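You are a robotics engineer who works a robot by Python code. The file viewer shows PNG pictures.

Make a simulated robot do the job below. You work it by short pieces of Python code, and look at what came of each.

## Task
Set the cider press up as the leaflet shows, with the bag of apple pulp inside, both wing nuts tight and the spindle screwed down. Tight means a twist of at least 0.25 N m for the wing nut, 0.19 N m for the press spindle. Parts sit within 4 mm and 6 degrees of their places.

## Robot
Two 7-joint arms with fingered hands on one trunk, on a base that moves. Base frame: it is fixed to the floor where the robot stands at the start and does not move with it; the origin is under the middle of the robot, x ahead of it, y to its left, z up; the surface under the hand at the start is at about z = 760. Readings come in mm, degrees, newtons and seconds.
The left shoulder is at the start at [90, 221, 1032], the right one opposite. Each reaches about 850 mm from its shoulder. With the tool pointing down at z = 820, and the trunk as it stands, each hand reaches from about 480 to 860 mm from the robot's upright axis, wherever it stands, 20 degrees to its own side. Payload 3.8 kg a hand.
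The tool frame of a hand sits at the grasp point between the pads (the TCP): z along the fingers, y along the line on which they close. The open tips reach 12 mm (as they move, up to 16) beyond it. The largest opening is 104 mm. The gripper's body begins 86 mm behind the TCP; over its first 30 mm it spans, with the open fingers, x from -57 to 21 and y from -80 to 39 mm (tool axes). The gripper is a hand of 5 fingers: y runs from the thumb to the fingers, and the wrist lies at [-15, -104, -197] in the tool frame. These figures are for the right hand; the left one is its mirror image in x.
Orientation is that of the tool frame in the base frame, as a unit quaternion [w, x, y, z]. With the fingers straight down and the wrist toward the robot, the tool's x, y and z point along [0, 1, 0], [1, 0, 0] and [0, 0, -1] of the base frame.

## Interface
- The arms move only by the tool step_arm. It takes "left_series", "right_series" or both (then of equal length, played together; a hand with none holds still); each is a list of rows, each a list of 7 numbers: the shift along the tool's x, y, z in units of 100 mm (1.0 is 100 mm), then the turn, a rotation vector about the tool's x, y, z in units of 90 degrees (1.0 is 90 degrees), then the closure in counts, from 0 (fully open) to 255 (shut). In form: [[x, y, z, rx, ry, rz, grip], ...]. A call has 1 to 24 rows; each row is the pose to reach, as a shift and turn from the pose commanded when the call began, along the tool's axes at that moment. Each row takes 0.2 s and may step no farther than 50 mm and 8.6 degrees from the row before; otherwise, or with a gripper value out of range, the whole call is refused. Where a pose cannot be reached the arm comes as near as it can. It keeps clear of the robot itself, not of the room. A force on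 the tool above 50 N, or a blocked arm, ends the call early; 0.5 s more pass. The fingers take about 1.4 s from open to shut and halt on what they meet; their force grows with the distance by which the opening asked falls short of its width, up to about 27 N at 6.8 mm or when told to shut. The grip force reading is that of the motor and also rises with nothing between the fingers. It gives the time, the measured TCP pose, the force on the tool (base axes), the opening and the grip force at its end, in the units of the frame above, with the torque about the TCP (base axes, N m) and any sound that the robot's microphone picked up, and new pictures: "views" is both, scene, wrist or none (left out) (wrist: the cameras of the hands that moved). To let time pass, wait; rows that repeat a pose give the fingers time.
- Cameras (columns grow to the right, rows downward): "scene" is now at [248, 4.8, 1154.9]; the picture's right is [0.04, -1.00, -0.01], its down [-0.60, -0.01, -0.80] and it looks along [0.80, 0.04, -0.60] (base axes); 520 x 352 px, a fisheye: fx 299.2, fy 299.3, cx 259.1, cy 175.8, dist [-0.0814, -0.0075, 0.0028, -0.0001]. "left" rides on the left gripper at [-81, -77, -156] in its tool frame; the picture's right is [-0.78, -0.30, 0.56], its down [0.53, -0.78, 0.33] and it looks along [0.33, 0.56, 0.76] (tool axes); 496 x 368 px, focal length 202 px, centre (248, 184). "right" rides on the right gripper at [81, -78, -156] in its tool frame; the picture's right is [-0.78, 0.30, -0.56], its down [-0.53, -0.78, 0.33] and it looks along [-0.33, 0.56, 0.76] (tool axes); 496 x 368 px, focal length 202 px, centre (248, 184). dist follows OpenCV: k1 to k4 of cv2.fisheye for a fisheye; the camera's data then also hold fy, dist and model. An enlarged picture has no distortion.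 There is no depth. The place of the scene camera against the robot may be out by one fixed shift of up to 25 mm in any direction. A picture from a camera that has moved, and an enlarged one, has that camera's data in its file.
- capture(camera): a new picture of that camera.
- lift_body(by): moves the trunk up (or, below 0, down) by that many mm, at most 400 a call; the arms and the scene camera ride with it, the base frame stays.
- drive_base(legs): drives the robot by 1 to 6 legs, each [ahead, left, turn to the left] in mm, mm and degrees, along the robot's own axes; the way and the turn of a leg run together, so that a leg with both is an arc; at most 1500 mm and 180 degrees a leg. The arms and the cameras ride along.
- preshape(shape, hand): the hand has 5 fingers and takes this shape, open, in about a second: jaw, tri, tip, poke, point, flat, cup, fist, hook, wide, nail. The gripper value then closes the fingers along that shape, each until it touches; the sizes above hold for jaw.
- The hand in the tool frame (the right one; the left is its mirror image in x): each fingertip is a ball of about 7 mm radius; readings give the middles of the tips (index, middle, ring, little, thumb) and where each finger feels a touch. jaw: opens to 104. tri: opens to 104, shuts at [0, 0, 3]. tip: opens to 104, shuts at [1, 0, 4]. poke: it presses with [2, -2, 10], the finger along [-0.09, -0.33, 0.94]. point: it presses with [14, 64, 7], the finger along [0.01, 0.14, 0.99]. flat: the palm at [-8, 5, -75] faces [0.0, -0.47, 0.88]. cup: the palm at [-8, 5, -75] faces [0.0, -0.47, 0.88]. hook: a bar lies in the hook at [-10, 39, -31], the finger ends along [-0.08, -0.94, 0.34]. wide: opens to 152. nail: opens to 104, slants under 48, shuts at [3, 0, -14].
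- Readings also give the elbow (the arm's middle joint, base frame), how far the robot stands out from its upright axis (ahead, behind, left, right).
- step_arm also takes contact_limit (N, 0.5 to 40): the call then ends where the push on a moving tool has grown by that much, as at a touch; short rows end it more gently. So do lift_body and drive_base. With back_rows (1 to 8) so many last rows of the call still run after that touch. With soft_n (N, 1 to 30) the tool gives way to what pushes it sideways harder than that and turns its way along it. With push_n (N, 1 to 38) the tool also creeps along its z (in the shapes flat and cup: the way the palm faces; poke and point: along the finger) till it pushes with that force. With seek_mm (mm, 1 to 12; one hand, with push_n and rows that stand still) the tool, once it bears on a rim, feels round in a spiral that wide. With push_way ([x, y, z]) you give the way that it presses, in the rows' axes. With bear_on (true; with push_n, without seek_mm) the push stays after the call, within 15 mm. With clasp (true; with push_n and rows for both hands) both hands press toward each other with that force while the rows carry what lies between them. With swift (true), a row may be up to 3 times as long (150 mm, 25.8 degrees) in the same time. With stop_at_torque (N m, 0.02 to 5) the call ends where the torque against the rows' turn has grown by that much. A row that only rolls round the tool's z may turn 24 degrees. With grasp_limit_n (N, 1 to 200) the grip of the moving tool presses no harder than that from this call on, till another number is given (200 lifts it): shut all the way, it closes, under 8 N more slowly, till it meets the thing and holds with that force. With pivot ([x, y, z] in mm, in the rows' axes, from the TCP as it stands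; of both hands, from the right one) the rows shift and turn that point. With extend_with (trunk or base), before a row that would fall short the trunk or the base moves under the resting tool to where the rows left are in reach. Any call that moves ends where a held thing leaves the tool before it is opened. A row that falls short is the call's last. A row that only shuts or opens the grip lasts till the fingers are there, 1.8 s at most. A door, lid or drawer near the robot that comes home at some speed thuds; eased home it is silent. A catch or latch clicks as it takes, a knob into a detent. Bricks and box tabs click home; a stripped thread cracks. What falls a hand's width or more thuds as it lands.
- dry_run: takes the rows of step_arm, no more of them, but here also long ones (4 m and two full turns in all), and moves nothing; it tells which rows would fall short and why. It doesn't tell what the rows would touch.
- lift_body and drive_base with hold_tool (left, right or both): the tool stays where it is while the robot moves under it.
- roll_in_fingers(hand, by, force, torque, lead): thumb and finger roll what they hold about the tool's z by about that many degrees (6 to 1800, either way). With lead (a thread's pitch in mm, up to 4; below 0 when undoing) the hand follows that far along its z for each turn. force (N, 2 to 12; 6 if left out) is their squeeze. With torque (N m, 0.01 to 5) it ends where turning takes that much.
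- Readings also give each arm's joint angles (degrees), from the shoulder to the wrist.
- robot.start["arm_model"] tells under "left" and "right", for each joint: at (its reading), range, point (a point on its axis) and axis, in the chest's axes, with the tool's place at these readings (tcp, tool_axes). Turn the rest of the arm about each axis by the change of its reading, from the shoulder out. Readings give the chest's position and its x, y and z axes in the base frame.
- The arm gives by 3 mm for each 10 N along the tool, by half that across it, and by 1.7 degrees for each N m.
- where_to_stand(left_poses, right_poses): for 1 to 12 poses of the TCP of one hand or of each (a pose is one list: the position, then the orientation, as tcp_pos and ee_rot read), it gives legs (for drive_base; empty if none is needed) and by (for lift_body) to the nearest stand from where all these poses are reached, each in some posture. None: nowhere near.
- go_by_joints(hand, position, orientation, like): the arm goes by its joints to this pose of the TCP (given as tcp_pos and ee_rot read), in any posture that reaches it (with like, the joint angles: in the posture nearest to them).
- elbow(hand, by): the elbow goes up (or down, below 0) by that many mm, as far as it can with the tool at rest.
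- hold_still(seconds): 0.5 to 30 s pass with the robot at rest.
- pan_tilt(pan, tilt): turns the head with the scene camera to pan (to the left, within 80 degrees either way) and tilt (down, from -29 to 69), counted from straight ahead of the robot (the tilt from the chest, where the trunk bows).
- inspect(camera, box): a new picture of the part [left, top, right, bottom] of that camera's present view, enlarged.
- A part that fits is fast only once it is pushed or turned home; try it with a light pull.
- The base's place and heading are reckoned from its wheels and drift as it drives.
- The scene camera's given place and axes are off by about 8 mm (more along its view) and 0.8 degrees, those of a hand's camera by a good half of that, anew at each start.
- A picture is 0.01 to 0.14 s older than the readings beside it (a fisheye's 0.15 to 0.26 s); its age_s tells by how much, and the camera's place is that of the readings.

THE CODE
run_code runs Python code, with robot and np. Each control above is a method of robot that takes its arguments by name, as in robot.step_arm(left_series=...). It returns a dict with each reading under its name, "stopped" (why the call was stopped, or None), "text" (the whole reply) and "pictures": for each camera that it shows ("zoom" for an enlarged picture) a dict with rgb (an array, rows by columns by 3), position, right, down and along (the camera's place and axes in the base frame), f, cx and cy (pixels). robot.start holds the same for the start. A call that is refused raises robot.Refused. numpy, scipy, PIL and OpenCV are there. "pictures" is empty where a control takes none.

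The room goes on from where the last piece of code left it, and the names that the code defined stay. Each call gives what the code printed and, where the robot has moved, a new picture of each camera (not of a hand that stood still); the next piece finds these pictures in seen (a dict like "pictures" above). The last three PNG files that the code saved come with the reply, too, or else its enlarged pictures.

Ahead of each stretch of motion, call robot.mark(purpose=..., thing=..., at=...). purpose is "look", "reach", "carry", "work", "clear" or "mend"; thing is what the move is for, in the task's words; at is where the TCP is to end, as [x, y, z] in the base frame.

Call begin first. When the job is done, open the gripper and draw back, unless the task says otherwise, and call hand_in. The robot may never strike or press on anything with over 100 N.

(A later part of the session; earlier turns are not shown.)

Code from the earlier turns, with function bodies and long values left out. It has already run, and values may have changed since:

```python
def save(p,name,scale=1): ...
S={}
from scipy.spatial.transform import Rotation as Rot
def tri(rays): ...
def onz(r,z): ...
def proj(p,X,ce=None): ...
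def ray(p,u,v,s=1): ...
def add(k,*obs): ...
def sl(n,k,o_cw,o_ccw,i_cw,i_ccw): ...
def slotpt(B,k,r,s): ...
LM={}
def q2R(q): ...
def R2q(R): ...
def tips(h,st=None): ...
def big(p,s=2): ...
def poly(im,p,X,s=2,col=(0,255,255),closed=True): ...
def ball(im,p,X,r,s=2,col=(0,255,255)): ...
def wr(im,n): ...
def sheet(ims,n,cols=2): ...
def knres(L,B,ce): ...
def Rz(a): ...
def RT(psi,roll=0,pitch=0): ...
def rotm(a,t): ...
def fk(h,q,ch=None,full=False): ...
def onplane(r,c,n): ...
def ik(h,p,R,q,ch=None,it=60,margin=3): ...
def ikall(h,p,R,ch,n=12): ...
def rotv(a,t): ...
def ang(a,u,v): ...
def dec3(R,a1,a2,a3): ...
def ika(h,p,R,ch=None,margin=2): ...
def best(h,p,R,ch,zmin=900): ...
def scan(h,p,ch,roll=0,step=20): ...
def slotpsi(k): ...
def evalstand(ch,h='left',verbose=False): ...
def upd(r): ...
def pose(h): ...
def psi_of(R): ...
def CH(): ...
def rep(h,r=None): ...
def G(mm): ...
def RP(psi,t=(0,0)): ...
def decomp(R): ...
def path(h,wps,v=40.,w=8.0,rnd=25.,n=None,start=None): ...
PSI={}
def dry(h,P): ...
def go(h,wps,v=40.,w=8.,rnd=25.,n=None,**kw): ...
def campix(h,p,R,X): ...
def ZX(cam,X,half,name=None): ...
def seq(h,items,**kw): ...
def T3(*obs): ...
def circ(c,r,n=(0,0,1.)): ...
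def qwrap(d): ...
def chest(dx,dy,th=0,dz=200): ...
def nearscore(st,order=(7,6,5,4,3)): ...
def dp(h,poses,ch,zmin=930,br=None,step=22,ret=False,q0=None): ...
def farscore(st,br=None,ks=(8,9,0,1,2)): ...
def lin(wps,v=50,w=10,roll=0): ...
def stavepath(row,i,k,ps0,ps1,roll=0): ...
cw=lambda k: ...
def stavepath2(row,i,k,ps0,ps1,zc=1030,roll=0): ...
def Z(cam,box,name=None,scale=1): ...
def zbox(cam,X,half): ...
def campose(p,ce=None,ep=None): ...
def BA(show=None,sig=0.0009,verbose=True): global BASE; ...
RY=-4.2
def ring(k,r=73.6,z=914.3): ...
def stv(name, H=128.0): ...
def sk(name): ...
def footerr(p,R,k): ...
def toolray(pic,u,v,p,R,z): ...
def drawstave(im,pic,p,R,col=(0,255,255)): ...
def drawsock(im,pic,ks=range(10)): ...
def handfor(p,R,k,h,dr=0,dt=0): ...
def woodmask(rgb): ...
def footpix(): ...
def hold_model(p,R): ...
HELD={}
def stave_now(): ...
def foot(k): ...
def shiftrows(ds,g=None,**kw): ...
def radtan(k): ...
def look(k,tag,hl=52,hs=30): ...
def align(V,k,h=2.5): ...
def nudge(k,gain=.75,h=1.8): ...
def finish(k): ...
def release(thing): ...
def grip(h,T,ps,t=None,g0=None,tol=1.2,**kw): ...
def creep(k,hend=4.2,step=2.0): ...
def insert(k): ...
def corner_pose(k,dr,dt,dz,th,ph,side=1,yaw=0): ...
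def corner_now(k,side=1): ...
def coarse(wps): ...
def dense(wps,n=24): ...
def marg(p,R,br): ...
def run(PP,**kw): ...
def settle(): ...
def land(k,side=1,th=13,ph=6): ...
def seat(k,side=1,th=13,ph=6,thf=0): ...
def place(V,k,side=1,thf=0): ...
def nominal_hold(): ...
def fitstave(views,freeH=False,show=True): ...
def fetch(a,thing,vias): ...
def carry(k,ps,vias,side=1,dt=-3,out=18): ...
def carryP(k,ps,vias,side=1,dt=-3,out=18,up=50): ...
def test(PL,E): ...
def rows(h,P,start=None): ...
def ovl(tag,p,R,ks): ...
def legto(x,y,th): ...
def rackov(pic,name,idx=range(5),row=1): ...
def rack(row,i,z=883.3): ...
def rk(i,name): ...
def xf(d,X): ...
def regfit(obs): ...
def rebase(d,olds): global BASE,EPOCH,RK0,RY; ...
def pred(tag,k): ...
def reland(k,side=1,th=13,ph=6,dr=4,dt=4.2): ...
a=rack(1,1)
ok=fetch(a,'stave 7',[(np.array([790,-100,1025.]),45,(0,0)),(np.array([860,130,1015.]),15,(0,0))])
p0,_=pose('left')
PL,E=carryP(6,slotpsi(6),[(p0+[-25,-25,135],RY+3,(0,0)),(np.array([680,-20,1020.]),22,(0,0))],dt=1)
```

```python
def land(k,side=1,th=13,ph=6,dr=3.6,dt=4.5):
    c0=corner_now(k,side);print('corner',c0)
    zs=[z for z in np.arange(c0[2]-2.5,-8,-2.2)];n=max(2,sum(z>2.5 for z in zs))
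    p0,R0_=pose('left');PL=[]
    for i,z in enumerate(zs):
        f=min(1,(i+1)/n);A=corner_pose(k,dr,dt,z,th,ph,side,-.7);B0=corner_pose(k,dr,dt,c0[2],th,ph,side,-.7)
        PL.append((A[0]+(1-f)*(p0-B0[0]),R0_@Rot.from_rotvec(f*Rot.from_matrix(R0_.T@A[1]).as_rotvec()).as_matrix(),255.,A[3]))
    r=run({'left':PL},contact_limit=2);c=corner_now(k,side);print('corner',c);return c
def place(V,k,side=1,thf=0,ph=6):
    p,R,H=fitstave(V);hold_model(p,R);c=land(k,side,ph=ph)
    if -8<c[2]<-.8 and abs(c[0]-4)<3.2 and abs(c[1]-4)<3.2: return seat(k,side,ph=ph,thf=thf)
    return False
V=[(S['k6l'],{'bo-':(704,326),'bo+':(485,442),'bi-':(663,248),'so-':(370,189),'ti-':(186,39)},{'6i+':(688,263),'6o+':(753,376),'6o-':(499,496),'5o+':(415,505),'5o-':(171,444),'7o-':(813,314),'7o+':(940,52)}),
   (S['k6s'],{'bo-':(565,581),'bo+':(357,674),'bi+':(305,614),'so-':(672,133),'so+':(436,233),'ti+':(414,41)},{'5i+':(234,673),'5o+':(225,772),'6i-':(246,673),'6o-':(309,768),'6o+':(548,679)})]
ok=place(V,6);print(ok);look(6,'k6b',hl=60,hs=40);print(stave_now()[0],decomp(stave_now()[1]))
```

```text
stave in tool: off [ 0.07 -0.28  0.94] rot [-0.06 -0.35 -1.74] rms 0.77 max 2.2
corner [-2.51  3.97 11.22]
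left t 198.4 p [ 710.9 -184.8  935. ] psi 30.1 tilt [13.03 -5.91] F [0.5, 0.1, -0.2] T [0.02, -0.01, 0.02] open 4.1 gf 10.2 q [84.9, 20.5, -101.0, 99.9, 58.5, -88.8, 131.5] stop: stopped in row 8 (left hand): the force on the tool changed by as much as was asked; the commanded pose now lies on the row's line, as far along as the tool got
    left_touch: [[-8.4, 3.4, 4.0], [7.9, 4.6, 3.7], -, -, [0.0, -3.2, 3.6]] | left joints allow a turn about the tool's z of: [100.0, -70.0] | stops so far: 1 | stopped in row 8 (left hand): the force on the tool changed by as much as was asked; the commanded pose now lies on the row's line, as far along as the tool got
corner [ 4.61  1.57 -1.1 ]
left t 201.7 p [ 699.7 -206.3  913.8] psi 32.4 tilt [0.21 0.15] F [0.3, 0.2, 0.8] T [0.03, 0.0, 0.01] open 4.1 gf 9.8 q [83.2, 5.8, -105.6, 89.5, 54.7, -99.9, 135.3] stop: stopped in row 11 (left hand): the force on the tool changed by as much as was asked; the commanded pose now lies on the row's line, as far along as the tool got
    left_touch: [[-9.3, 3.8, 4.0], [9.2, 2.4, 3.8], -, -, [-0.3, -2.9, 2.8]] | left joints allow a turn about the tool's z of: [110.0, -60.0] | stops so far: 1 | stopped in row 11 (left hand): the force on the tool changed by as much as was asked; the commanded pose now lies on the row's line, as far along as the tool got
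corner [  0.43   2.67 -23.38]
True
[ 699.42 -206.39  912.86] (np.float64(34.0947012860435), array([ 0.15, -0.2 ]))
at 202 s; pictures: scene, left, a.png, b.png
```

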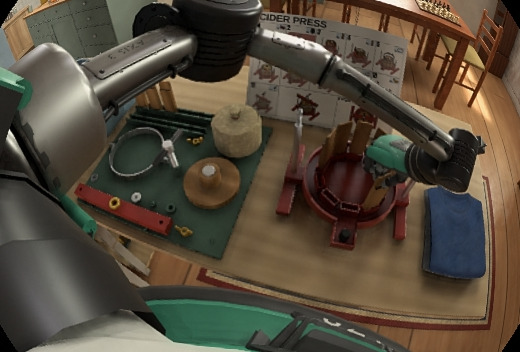

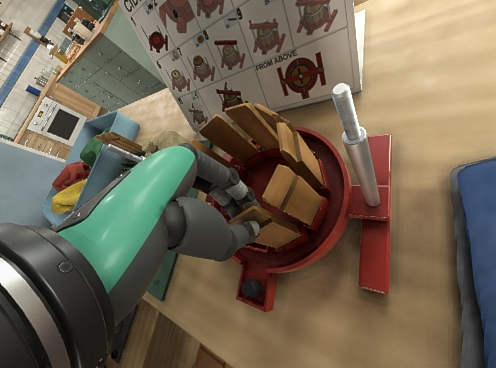

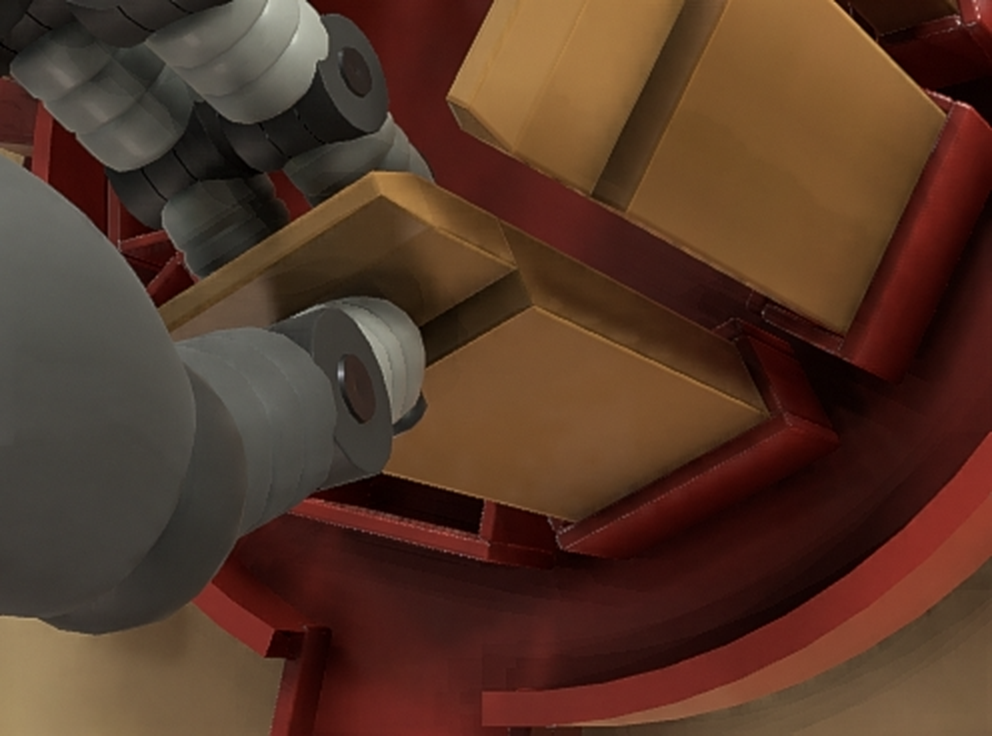

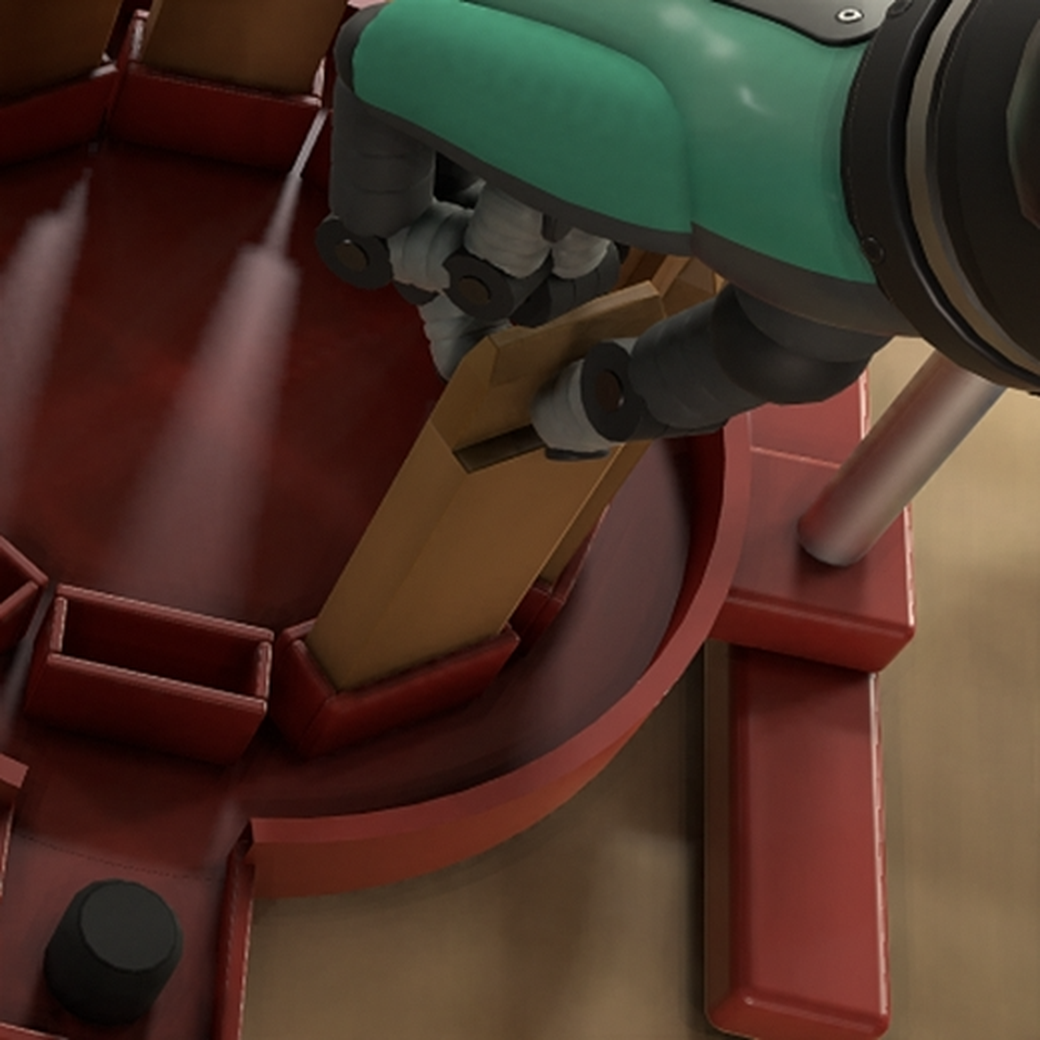

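```python
release('stave 7')
a=rack(1,2)
ok=fetch(a,'stave 8',[(np.array([735,-110,1028.]),22,(0,0)),(np.array([840,150,1015.]),6,(0,0))])
if ok:
    p0,_=pose('left')
    PL,E=carryP(5,slotpsi(5),[(p0+[-25,-25,135],RY,(0,0)),(np.array([675,-10,1020.]),-2,(0,0))],dt=1);t=test(PL,E);print(len(PL),t)
    if 'every row' in t:
        robot.mark(purpose='carry',thing='stave 8',at=[float(x) for x in ring(5)])
        r=run({'left':PL});settle();look(5,'k5');pred('k5',5)
```

```text
left t 203.4 p [ 699.6 -206.4  913.4] psi 32.4 tilt [0.31 0.09] F [-0.1, -0.2, 0.3] T [0.02, 0.01, -0.01] open 25.5 gf 0.2 q [83.1, 5.8, -105.6, 89.5, 54.7, -99.8, 135.3] stop: None
    left_mean force: [-0.06, 0.15, 0.4] | right_mean force: [0.01, -0.13, -0.03] | left joints allow a turn about the tool's z of: [110.0, -60.0] | stops so far: 1
dry left 18 every row is in reach | left fingertips at the last pose, as now bent (base frame): [[933.0, 337.0, 884.0], [934.0, 355.0, 884.0], [908.0, 372.0, 944.0], [908.0, 383.0, 951.0], [893.0, 349.0, 885.0]]
left t 207.7 p [911.8 343.6 887. ] psi -4.3 tilt [-0.24  0.09] F [0.3, -0.5, -0.2] T [0.02, -0.04, 0.01] open 25.6 gf 0.0 q [82.6, 76.4, -110.9, 71.7, 91.1, -23.7, 9.8] stop: None
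    left joints allow a turn about the tool's z of: [0.0, 0.0] | stops so far: 1
left t 209.8 p [911.9 346.9 885.3] psi -4.3 tilt [-0.24  0.09] F [0.2, -0.2, 0.5] T [0.03, 0.0, 0.03] open 2.3 gf 10.3 q [82.0, 76.0, -110.8, 70.7, 92.5, -23.2, 8.4] stop: None
    left_mean force: [0.16, -0.04, 0.16] | left_touch: [[-7.8, 3.3, 3.9], [8.8, 2.1, 3.5], -, -, [-0.8, -4.4, 2.6]] | right_mean force: [-0.07, 0.01, -0.05] | left joints allow a turn about the tool's z of: [0.0, 0.0] | stops so far: 1
[[-8.4, 8.0, 3.8], [9.8, 7.3, 3.8], [24.9, -6.6, -59.7], [34.3, -8.2, -65.9], [0.5, -9.1, 2.8]]
19 every row is in reach
left t 214.0 p [ 713.4 -146.1  947.4] psi -3.2 tilt [10.58 -5.01] F [-0.2, -0.1, -0.9] T [0.01, -0.03, 0.0] open 1.4 gf 10.1 q [88.9, 34.5, -104.2, 112.5, 53.4, -74.4, 100.6] stop: None
    left_touch: [[-8.0, 3.2, 4.3], [8.4, 3.6, 3.9], -, -, [-0.3, -3.9, 3.5]] | left joints allow a turn about the tool's z of: [60.0, -100.0] | stops so far: 1
l {'bo-': (664, 400), 'bo+': (441, 509), 'bi-': (625, 320), 'bi+': (410, 430), 'so-': (312, 237), 'so+': (34, 395), 'ti-': (122, 73), 'ti+': (-131, 232)}
   {'4i+': (418, 393), '4i-': (167, 341), '4o-': (150, 452), '4o+': (402, 511), '5i+': (677, 267), '5i-': (430, 391), '5o-': (484, 502), '5o+': (741, 379), '6i+': (808, 1), '6i-': (686, 258), '6o-': (803, 315), '6o+': (928, 51)}
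s {'bo-': (526, 673), 'bo+': (275, 631), 'bi-': (529, 615), 'bi+': (282, 574), 'so-': (653, 163), 'so+': (368, 125), 'ti-': (676, -47), 'ti+': (417, -79)}
   {'4i+': (270, 586), '4i-': (73, 409), '4o-': (-5, 469), '4o+': (191, 650), '5i+': (558, 653), '5i-': (281, 592), '5o-': (268, 690), '5o+': (549, 753), '6i+': (806, 564), '6i-': (570, 652), '6o-': (633, 748), '6o+': (872, 658)}
at 215 s; pictures: scene, left, a.png, b.png
```

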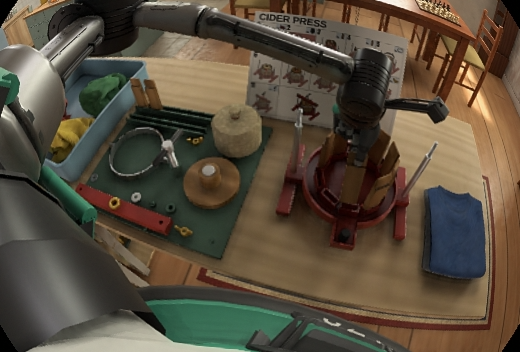

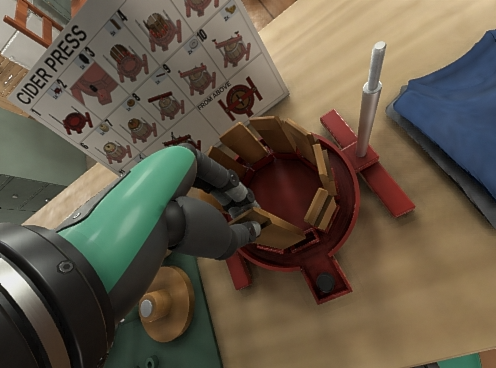

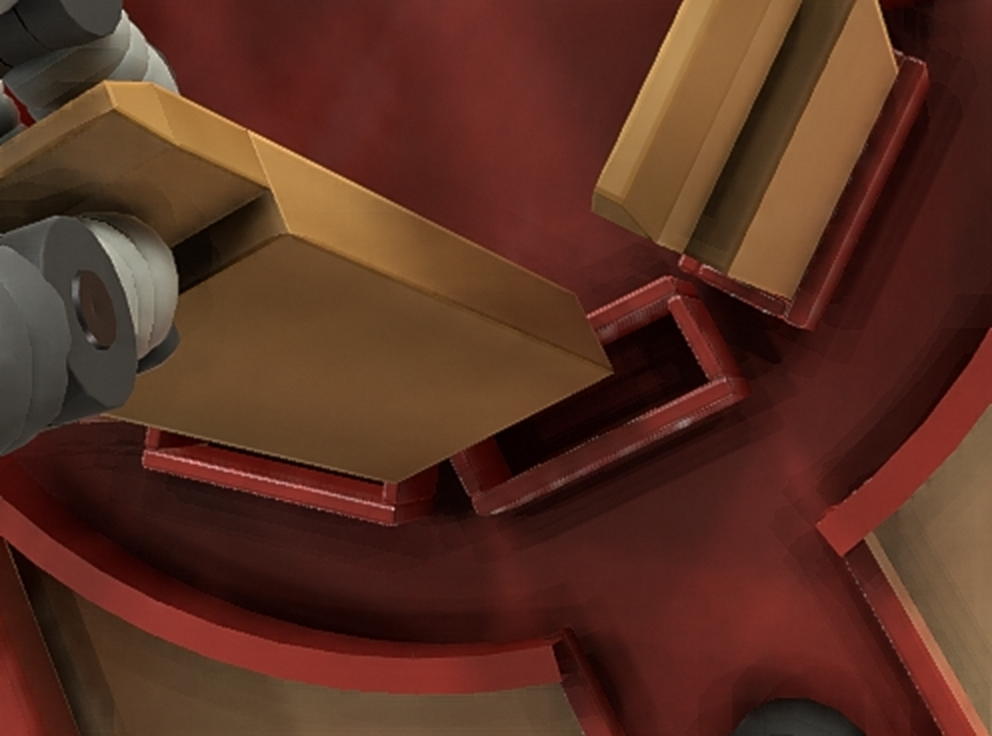

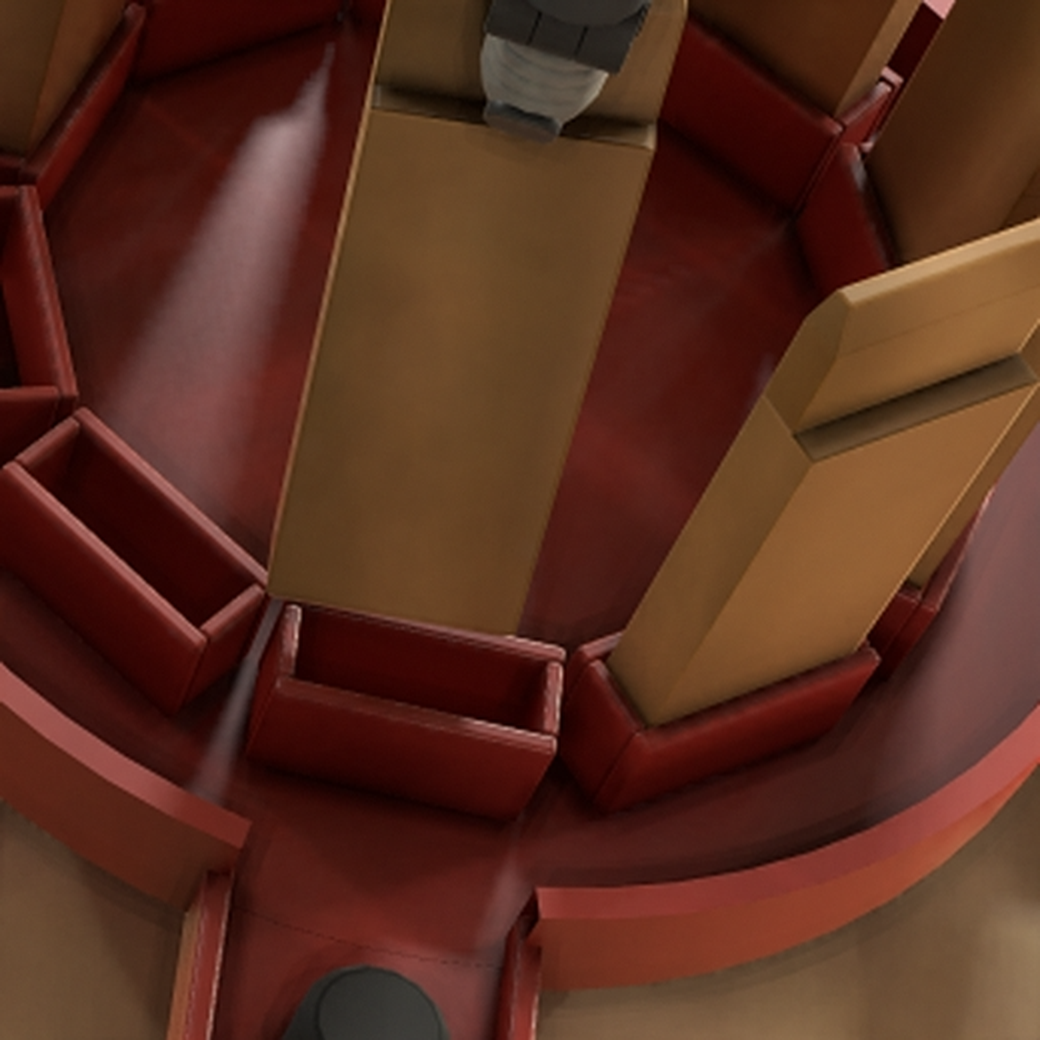

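```python
V=[(S['k5l'],{'bo-':(613,373),'bo+':(397,482),'bi-':(576,294),'so-':(290,233),'ti-':(106,81)},{'5i+':(673,277),'5o+':(737,392),'5o-':(479,514),'4o+':(395,524),'4o-':(142,465),'6o-':(800,328),'6o+':(924,62)}),
   (S['k5s'],{'bo-':(517,636),'bo+':(267,595),'so-':(655,151),'so+':(370,108)},{'4i+':(275,587),'4i-':(80,409),'4o+':(196,648),'5i+':(565,650),'5o-':(273,689),'5o+':(555,750),'6i-':(576,651),'6o-':(639,746),'6o+':(878,657)})]
ok=place(V,5);print(ok);look(5,'k5b',hl=60,hs=40);print(stave_now()[0],decomp(stave_now()[1]))
```

```text
stave in tool: off [ 0.45 -1.51  1.49] rot [ 0.09  0.32 -0.63] rms 0.69 max 2.0
corner [-4.21 -7.17 10.51]
left t 216.4 p [ 709.7 -156.8  934.7] psi -4.8 tilt [12.4  -6.87] F [-0.9, 0.4, -0.6] T [0.01, -0.01, 0.0] open 3.3 gf 9.9 q [86.8, 33.7, -103.7, 110.3, 53.7, -71.4, 99.0] stop: stopped in row 7 (left hand): the force on the tool changed by as much as was asked; the commanded pose now lies on the row's line, as far along as the tool got
    left_touch: [[-8.9, 2.6, 3.9], [8.2, 2.4, 3.2], -, -, [-0.3, -4.5, 2.6]] | left joints allow a turn about the tool's z of: [60.0, -110.0] | stops so far: 1 | stopped in row 7 (left hand): the force on the tool changed by as much as was asked; the commanded pose now lies on the row's line, as far along as the tool got
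corner [ 3.08  6.48 -1.99]
left t 219.9 p [ 688.1 -162.2  914.6] psi -2.6 tilt [ 0.16 -0.  ] F [0.4, 0.7, 1.0] T [-0.01, -0.07, -0.04] open 3.0 gf 9.7 q [85.6, 25.1, -109.7, 113.7, 39.0, -84.1, 112.1] stop: stopped in row 11 (left hand): the force on the tool changed by as much as was asked; the commanded pose now lies on the row's line, as far along as the tool got
    left_touch: [[-8.8, 2.8, 3.5], [7.6, 3.7, 4.1], -, -, [0.4, -4.0, 2.8]] | left joints allow a turn about the tool's z of: [70.0, -80.0] | stops so far: 1 | stopped in row 11 (left hand): the force on the tool changed by as much as was asked; the commanded pose now lies on the row's line, as far along as the tool got
corner [  0.18   0.05 -22.97]
True
[ 686.6  -161.68  913.12] (np.float64(-1.9625953055021954), array([0.25, 0.31]))
at 220 s; pictures: scene, left, a.png, b.png
```

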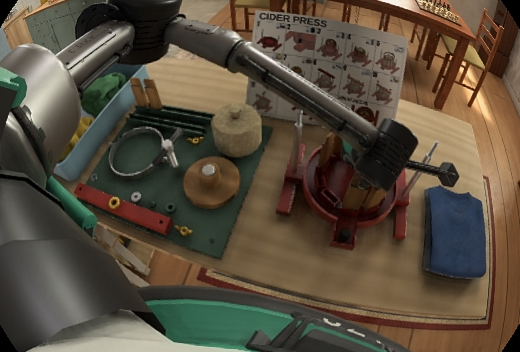

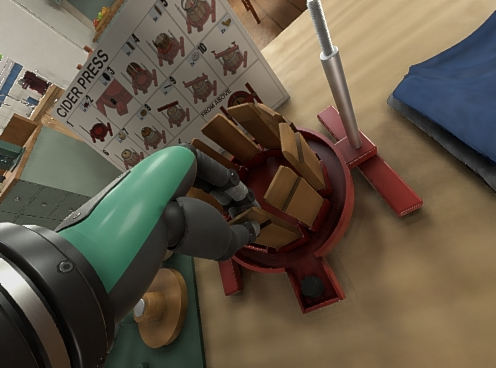

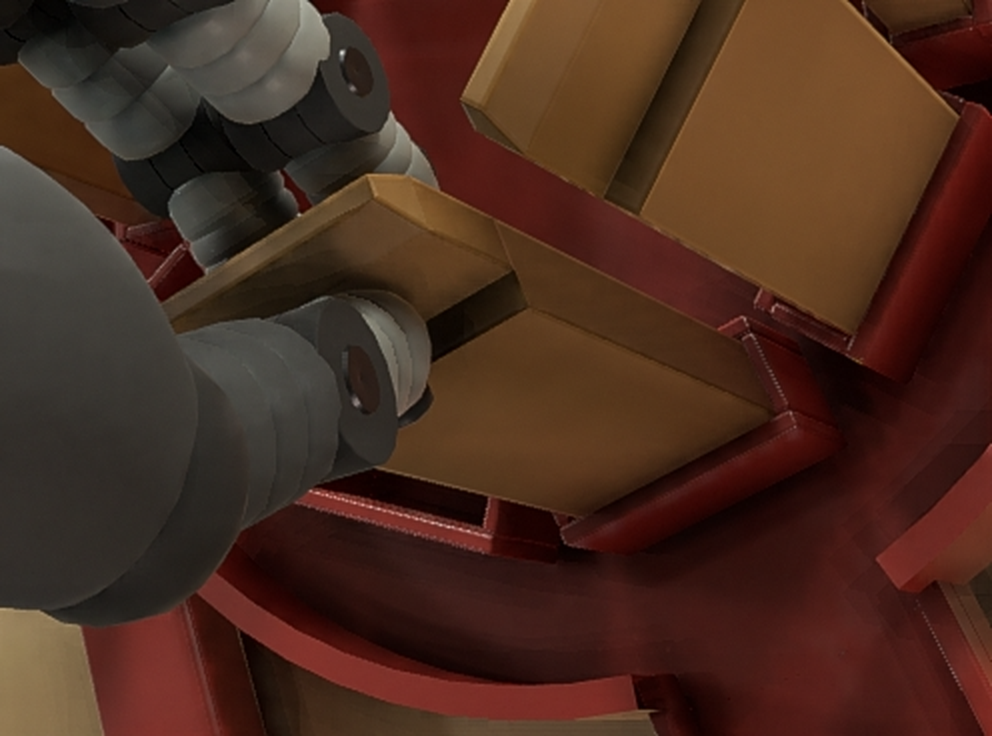

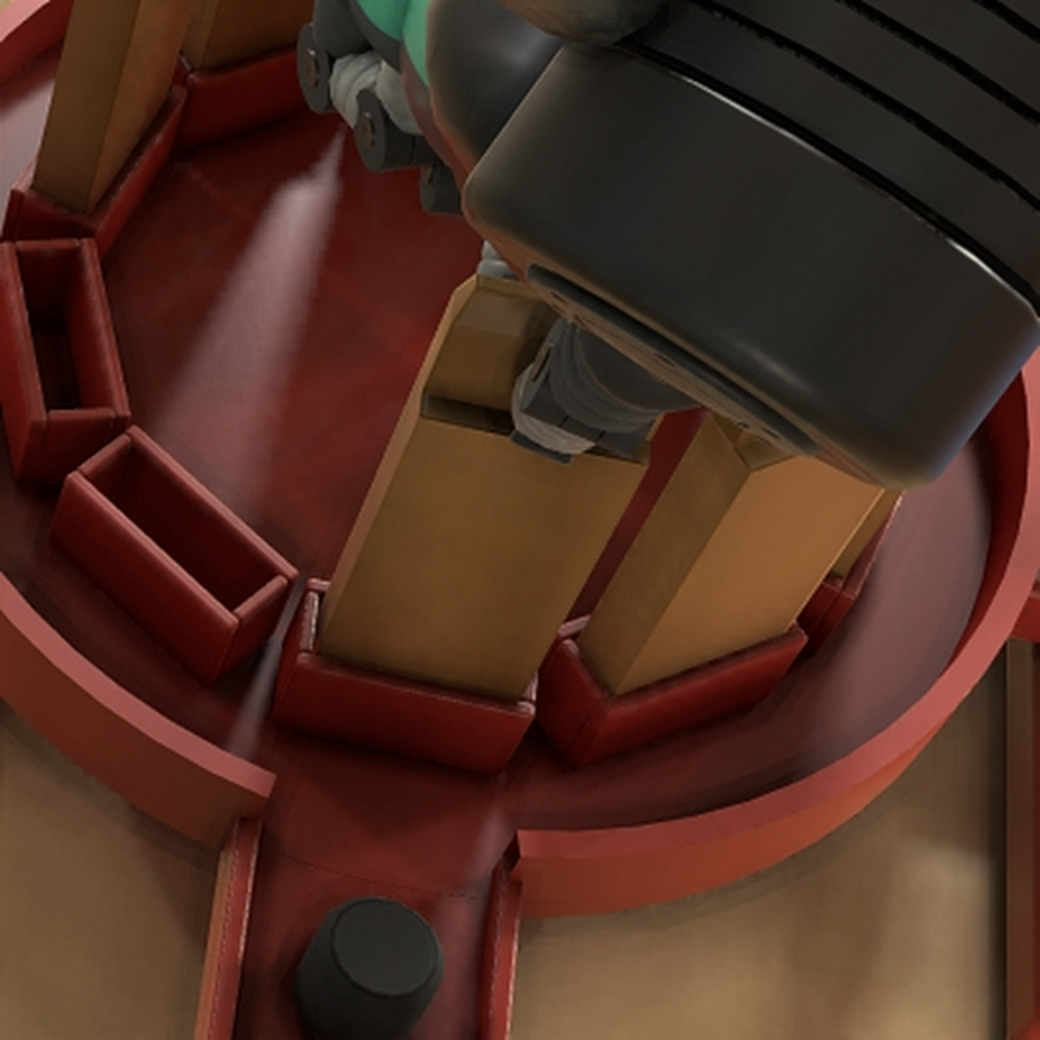

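```python
release('stave 8')
a=rack(1,3)
ok=fetch(a,'stave 9',[(np.array([715,-90,1028.]),-3,(0,0)),(np.array([835,190,1010.]),-4,(0,0))])
if ok:
    p0,_=pose('left')
    PL,E=carryP(4,slotpsi(4),[(p0+[-25,-28,135],RY-2,(0,0)),(np.array([672,10,1020.]),-30,(0,0))],dt=1);t=test(PL,E);print(len(PL),t)
    if 'every row' in t:
        robot.mark(purpose='carry',thing='stave 9',at=[float(x) for x in ring(4)])
        r=run({'left':PL});settle();look(4,'k4');pred('k4',4)
```

```text
left t 221.5 p [ 688.1 -161.9  914.3] psi -2.6 tilt [ 0.16 -0.  ] F [0.3, 0.5, 0.5] T [0.01, -0.02, 0.01] open 25.3 gf 0.0 q [85.6, 25.2, -109.7, 113.7, 39.0, -84.1, 112.1] stop: None
    left_mean force: [-0.04, -0.05, 0.48] | right_mean force: [-0.05, 0.03, 0.04] | left joints allow a turn about the tool's z of: [70.0, -80.0] | stops so far: 1
dry left 19 every row is in reach | left fingertips at the last pose, as now bent (base frame): [[935.0, 388.0, 881.0], [937.0, 405.0, 881.0], [910.0, 424.0, 942.0], [911.0, 435.0, 947.0], [895.0, 400.0, 882.0]]
left t 225.8 p [916.8 401.1 884.6] psi -4.5 tilt [-0.25 -0.23] F [-0.8, -0.9, -0.9] T [0.01, 0.01, -0.02] open 25.5 gf 0.1 q [76.1, 74.7, -105.0, 58.5, 115.4, -25.5, -17.5] stop: None
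    left joints allow a turn about the tool's z of: [0.0, 0.0] | stops so far: 1
left t 228.0 p [916.9 400.6 882.4] psi -4.6 tilt [-0.15  0.33] F [0.5, -0.5, -0.3] T [0.01, -0.01, -0.01] open 4.7 gf 10.0 q [76.6, 74.8, -105.8, 59.3, 113.6, -25.1, -15.7] stop: None
    left_mean force: [-0.05, 0.18, 0.24] | left_touch: [[-9.0, 2.4, 3.9], [9.3, 2.9, 3.2], -, -, [-0.4, -4.5, 1.9]] | right_mean force: [0.19, 0.15, 0.29] | left joints allow a turn about the tool's z of: [0.0, 0.0] | stops so far: 1
[[-8.8, 7.9, 3.8], [9.5, 8.8, 2.8], [24.3, -6.8, -59.6], [36.3, -7.5, -65.6], [0.4, -9.6, 2.5]]
20 every row is in reach
left t 232.6 p [ 730.3 -129.4  952.3] psi -39.0 tilt [10.22 -5.43] F [0.7, -0.5, -0.6] T [-0.01, 0.02, 0.04] open 4.4 gf 10.2 q [87.6, 43.6, -101.9, 109.6, 63.5, -55.2, 53.3] stop: None
    left_touch: [[-8.4, 3.2, 3.7], [8.7, 3.3, 2.7], -, -, [0.8, -4.2, 2.0]] | left joints allow a turn about the tool's z of: [180.0, -150.0] | stops so far: 1
l {'bo-': (697, 356), 'bo+': (473, 464), 'bi-': (658, 274), 'bi+': (442, 384), 'so-': (342, 203), 'so+': (62, 359), 'ti-': (150, 40), 'ti+': (-104, 197)}
   {'3i+': (422, 383), '3i-': (175, 327), '3o-': (156, 437), '3o+': (405, 501), '4i+': (679, 263), '4i-': (433, 382), '4o-': (486, 494), '4o+': (740, 376), '5i+': (810, 0), '5i-': (688, 254), '5o-': (803, 314), '5o+': (928, 52)}
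s {'bo-': (543, 712), 'bo+': (365, 570), 'bi-': (594, 679), 'bi+': (416, 539), 'so-': (740, 210), 'so+': (532, 68), 'ti-': (843, 22), 'ti+': (650, -102)}
   {'3i+': (377, 556), '3i-': (334, 343), '3o-': (229, 348), '3o+': (269, 562), '4i+': (579, 742), '4i-': (383, 565), '4o-': (305, 625), '4o+': (500, 806), '5i+': (866, 809), '5i-': (590, 748), '5o-': (577, 846), '5o+': (857, 908)}
at 233 s; pictures: scene, left, a.png, b.png
```

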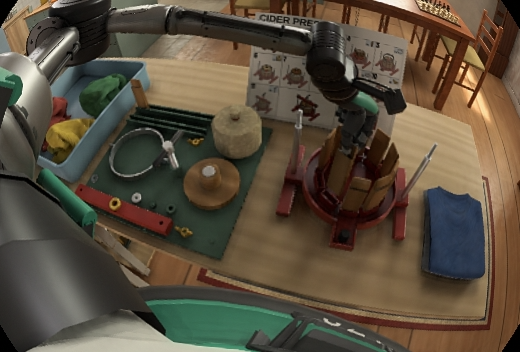

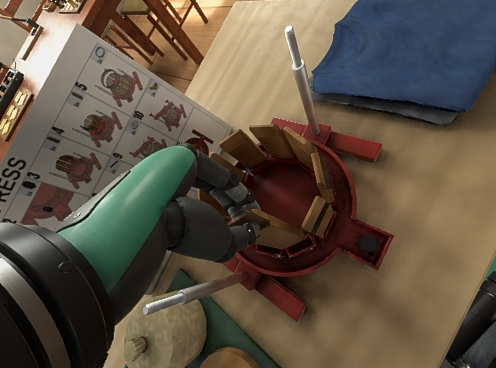

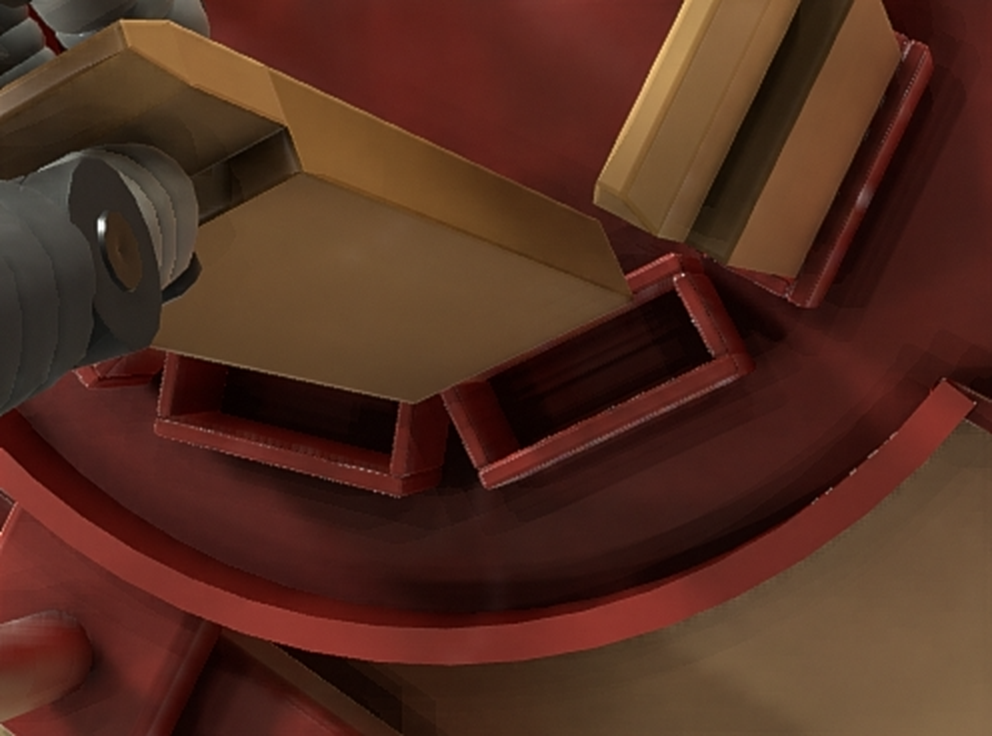

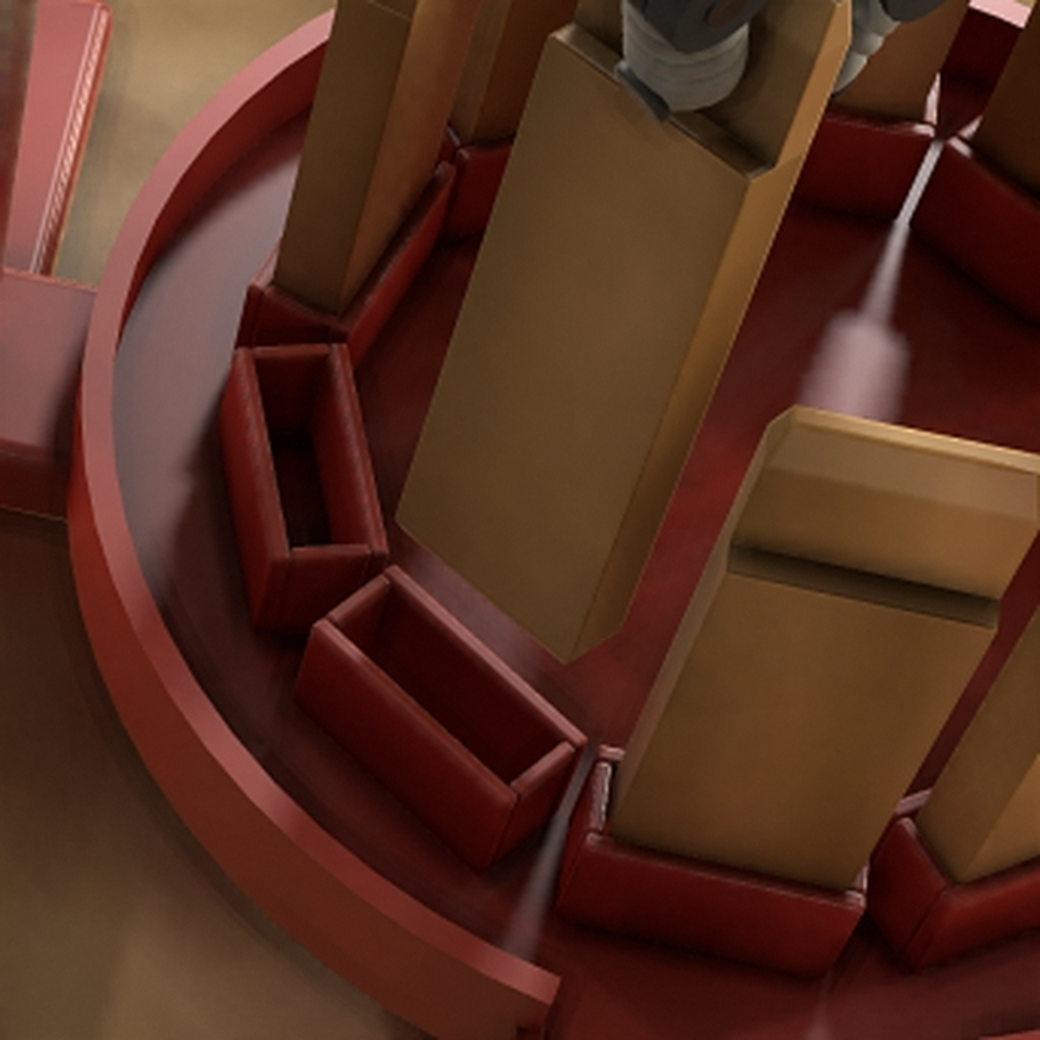

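```python
V=[(S['k4l'],{'bo-':(631,297),'bo+':(416,402),'bi-':(596,219),'so-':(302,171),'ti-':(122,19)},{'4i+':(677,253),'4o+':(741,369),'4o-':(486,488),'3o+':(402,496),'3o-':(154,432),'5o-':(806,307),'5o+':(928,47)}),
   (S['k4s'],{'bo-':(567,663),'bo+':(396,522),'bi-':(619,632),'so-':(751,180),'so+':(549,38)},{'3i+':(388,557),'3i-':(345,344),'3o-':(235,349),'3o+':(276,563),'4i+':(587,740),'4i-':(392,565),'4o-':(311,625),'4o+':(506,804),'5i-':(598,746),'5o-':(583,845),'5o+':(863,906)})]
ok=place(V,4);print(ok);look(4,'k4b',hl=60,hs=40);print(stave_now()[0],decomp(stave_now()[1]))
```

```text
stave in tool: off [2.59 0.77 1.4 ] rot [-0.24  0.12  1.  ] rms 0.88 max 3.0
corner [-10.28  -1.35  13.69]
left t 235.2 p [ 721.2 -128.5  933.6] psi -38.9 tilt [13.1  -5.84] F [0.5, -0.6, 1.9] T [0.04, -0.03, 0.01] open 4.3 gf 10.6 q [85.9, 42.0, -102.2, 107.7, 64.9, -55.9, 52.5] stop: stopped in row 8 (left hand): the force on the tool changed by as much as was asked; the commanded pose now lies on the row's line, as far along as the tool got
    left_touch: [[-7.7, 3.1, 3.9], [8.4, 2.7, 3.9], -, -, [0.0, -4.3, 2.8]] | left joints allow a turn about the tool's z of: [150.0, -160.0] | stops so far: 1 | stopped in row 8 (left hand): the force on the tool changed by as much as was asked; the commanded pose now lies on the row's line, as far along as the tool got
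corner [ 3.54  4.46 -3.6 ]
left t 238.7 p [ 699.1 -122.4  914.7] psi -37.0 tilt [ 0.51 -0.  ] F [0.2, -0.3, 2.0] T [-0.02, 0.0, -0.03] open 4.0 gf 10.2 q [80.0, 46.0, -105.3, 120.2, 33.9, -57.4, 71.7] stop: stopped in row 11 (left hand): the force on the tool changed by as much as was asked; the commanded pose now lies on the row's line, as far along as the tool got
    left_touch: [[-9.0, 2.6, 4.2], [8.9, 2.9, 3.7], -, -, [0.3, -3.7, 2.6]] | left joints allow a turn about the tool's z of: [40.0, -120.0] | stops so far: 1 | stopped in row 11 (left hand): the force on the tool changed by as much as was asked; the commanded pose now lies on the row's line, as far along as the tool got
corner [  0.07   1.87 -22.86]
True
[ 701.26 -120.79  913.29] (np.float64(-38.02353094181259), array([0.27, 0.11]))
at 239 s; pictures: scene, left, a.png, b.png
```

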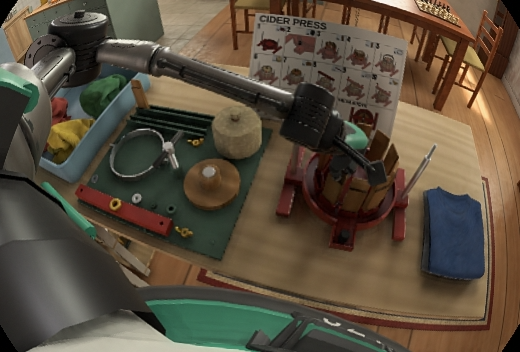

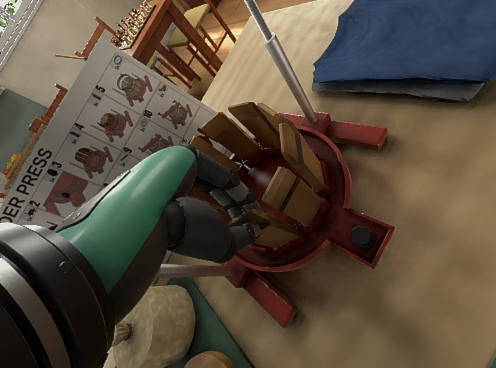

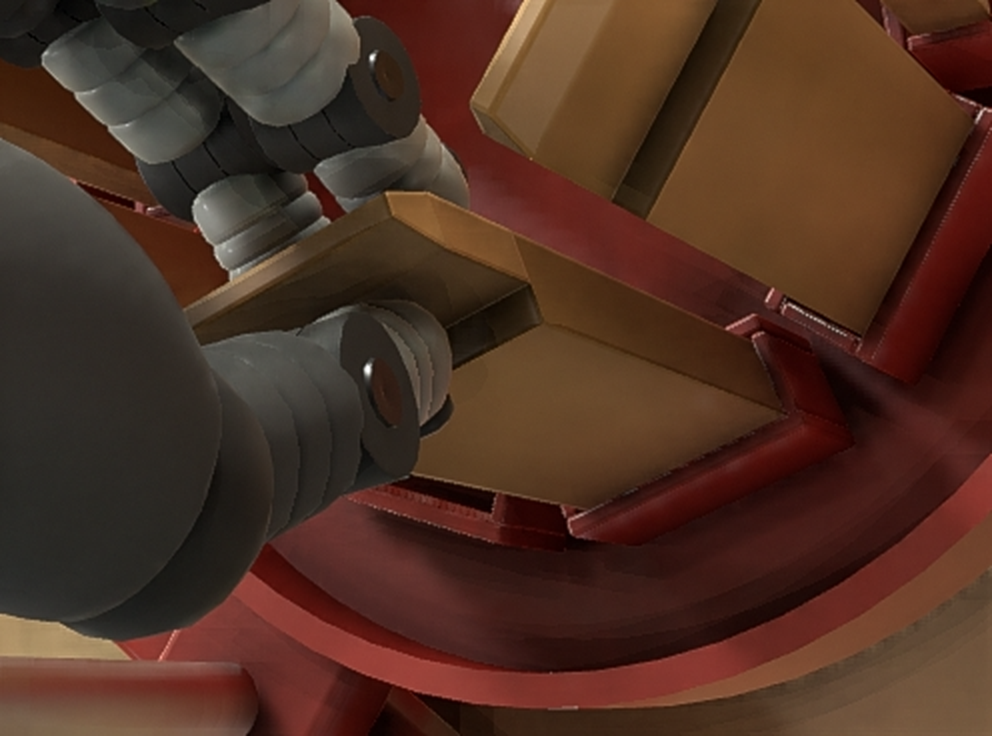

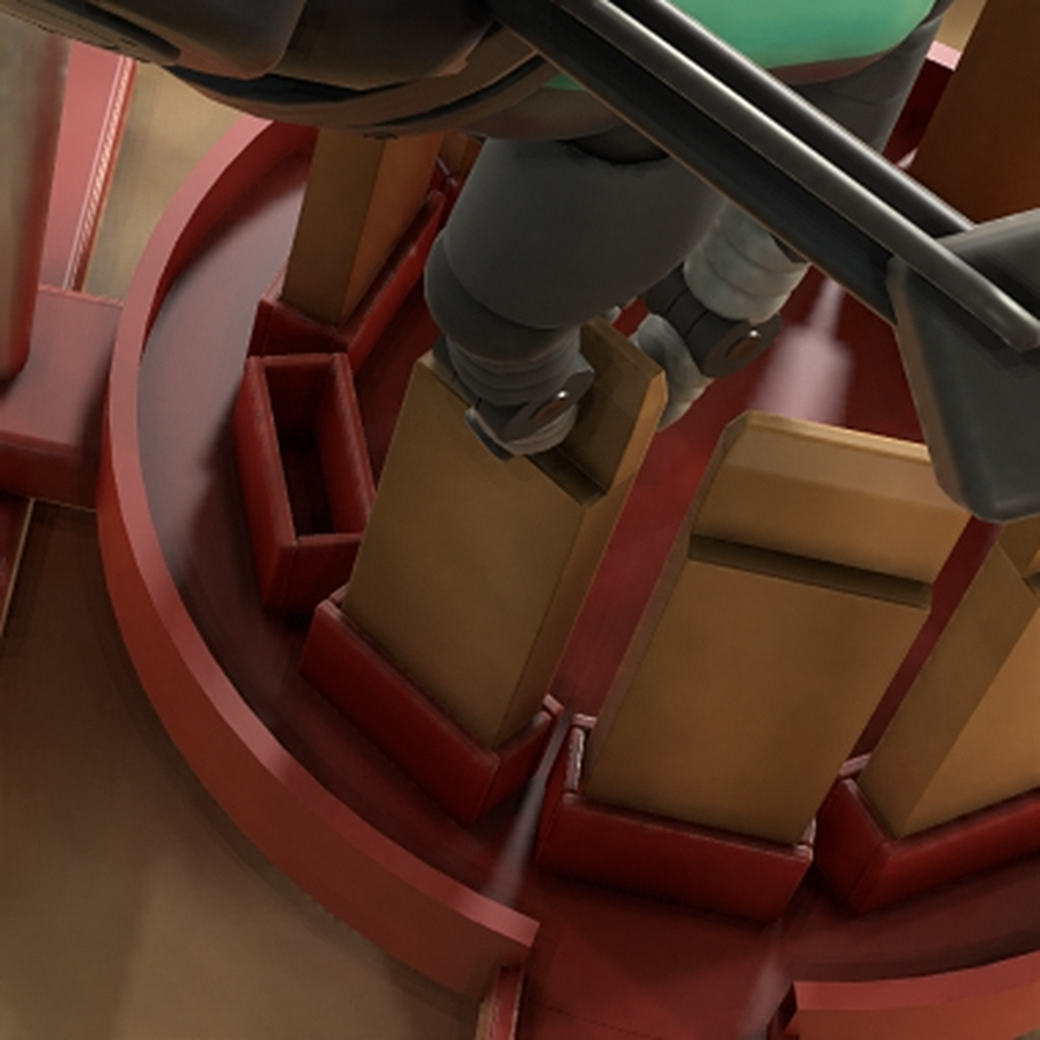

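```python
release('stave 9')
a=rack(1,4)
ok=fetch(a,'stave 10',[(np.array([715,-60,1028.]),-30,(0,0)),(np.array([845,250,1005.]),-10,(0,0))])
def nominal_hold():
    HELD['p']=np.array([0.5,-1.,1.4]);HELD['R']=Rot.from_rotvec(np.radians([.5,0,0])).as_matrix()
if ok:
    p0,_=pose('left');nominal_hold();P0=PSI['left'];PSI['left']=slotpsi(3);rad,tan=radtan(3)
    A=corner_pose(3,-14,2.5,11,13,4.5,1,0);E=corner_pose(3,.7,.7,-26,0,0,1,0);PSI['left']=P0;t=decomp(A[1])[1];print(A[0],t)
    PLa=path('left',[(p0+[0,0,42],RY,(0,0)),(p0+[-12,-35,135],RY-4,(0,0)),(np.array([845,-55,1065.]),-62,(0,0)),(A[0]+[0,0,118]-rad*8,A[3],(5,-2)),(A[0]+[0,0,60]-rad*10,A[3],t),(A[0],A[3],t)],v=40,rnd=22)
    PLb=path('left',[(p0+[0,0,42],RY,(0,0)),(p0+[-25,-30,135],RY-4,(0,0)),(np.array([680,-20,1062.]),-62,(0,0)),(A[0]+[0,0,118]-rad*8,A[3],(5,-2)),(A[0]+[0,0,60]-rad*10,A[3],t),(A[0],A[3],t)],v=40,rnd=22)
    for PL in(PLa,PLb): print(len(PL),test(PL,E))
```

```text
left t 240.4 p [ 699.5 -120.6  913.7] psi -37.0 tilt [ 0.51 -0.  ] F [0.3, 0.6, -0.3] T [0.01, 0.01, 0.01] open 25.9 gf 0.0 q [79.9, 46.2, -105.3, 120.2, 33.9, -57.3, 71.6] stop: None
    left_mean force: [0.16, -0.05, 0.5] | right_mean force: [0.09, 0.14, 0.09] | left joints allow a turn about the tool's z of: [40.0, -120.0] | stops so far: 1
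dry left 19 every row is in reach | left fingertips at the last pose, as now bent (base frame): [[941.0, 443.0, 879.0], [942.0, 459.0, 879.0], [917.0, 478.0, 939.0], [917.0, 489.0, 945.0], [901.0, 454.0, 880.0]]
left t 244.7 p [921.7 455.5 882.1] psi -4.3 tilt [-0.01 -0.16] F [-0.6, -0.7, 0.8] T [0.01, 0.0, 0.01] open 26.0 gf 0.1 q [65.6, 68.7, -92.9, 39.2, 131.0, -33.0, -39.0] stop: None
    left joints allow a turn about the tool's z of: [10.0, 0.0] | stops so far: 1
left t 246.6 p [921.6 452.8 883.9] psi -4.3 tilt [-0.08 -0.08] F [-0.1, 0.2, 1.0] T [0.0, 0.01, 0.02] open 3.8 gf 9.7 q [66.3, 69.2, -93.5, 40.6, 129.8, -32.5, -37.5] stop: None
    left_mean force: [-0.09, 0.08, 0.11] | left_touch: [[-8.8, 0.9, 4.2], [8.3, 1.0, 4.4], -, -, [-0.7, -6.3, 3.0]] | right_mean force: [0.09, -0.01, -0.02] | left joints allow a turn about the tool's z of: [10.0, 0.0] | stops so far: 1
[[-9.2, 7.4, 4.1], [9.1, 6.3, 4.3], [25.1, -7.5, -56.4], [36.7, -7.9, -62.9], [0.0, -12.0, 2.5]]
[ 756.51 -131.49  947.34] [12.47 -4.54]
23 every row is in reach
24 every row is in reach
at 247 s; pictures: scene, left
```

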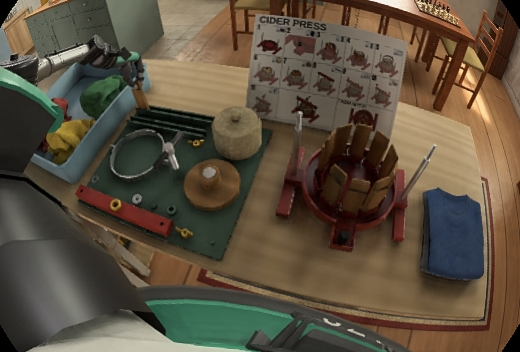

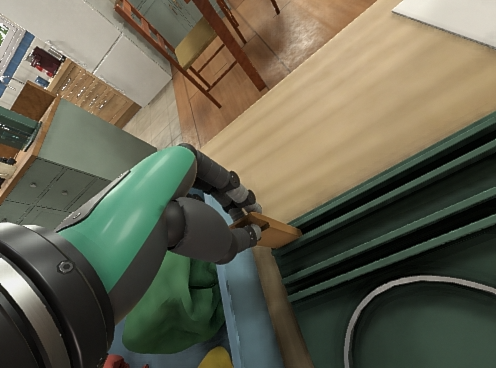

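```python
def obst():
    P=[]
    for k in range(10):
        if k==3: continue
        R=RT(slotpsi(k))
        for x in(-18,-9,0,9,18):
            for z in np.arange(-11,90,8.):
                for y in((3.5,-3.5) if z<14 else(3.5,-8.5)): P.append(ring(k)+R@[x,y,z])
    return np.array(P)
OB=obst();post=LM['postLtop']
def clr(PL):
    out=[]
    for a,b in zip(PL[:-1],PL[1:]):
        m=[]
        for f in(.25,.5,.75,1):
            p=a[0]*(1-f)+b[0]*f;Rh=b[1];ps=p+Rh@HELD['p'];Rs=Rh@HELD['R']
            def dist(X):
                L=(X-ps)@Rs;d=np.maximum(np.maximum(np.array([-18,-8.5,-11])-L,L-np.array([18,3.5,112])),0);return np.linalg.norm(d,axis=1).min()
            m.append((dist(OB),dist(np.array([[post[0],post[1],z] for z in range(800,992,6)]))-7))
        out.append(np.min(m,0))
    return np.array(out).round()
c=clr(PLa);print(c[10:].T)
if c.min()>=9:
    robot.mark(purpose='carry',thing='stave 10',at=[float(x) for x in ring(3)])
    r=run({'left':PLa});settle();look(3,'k3',hl=62,hs=36);pred('k3',3)
```

```text
[[205. 169. 132.  97.  63.  35.  27.  26.  20.  13.   9.   8.]
 [153. 120.  91.  67.  56.  50.  47.  55.  65.  69.  63.  60.]]
at 247 s; pictures: none, as the robot has not moved
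```

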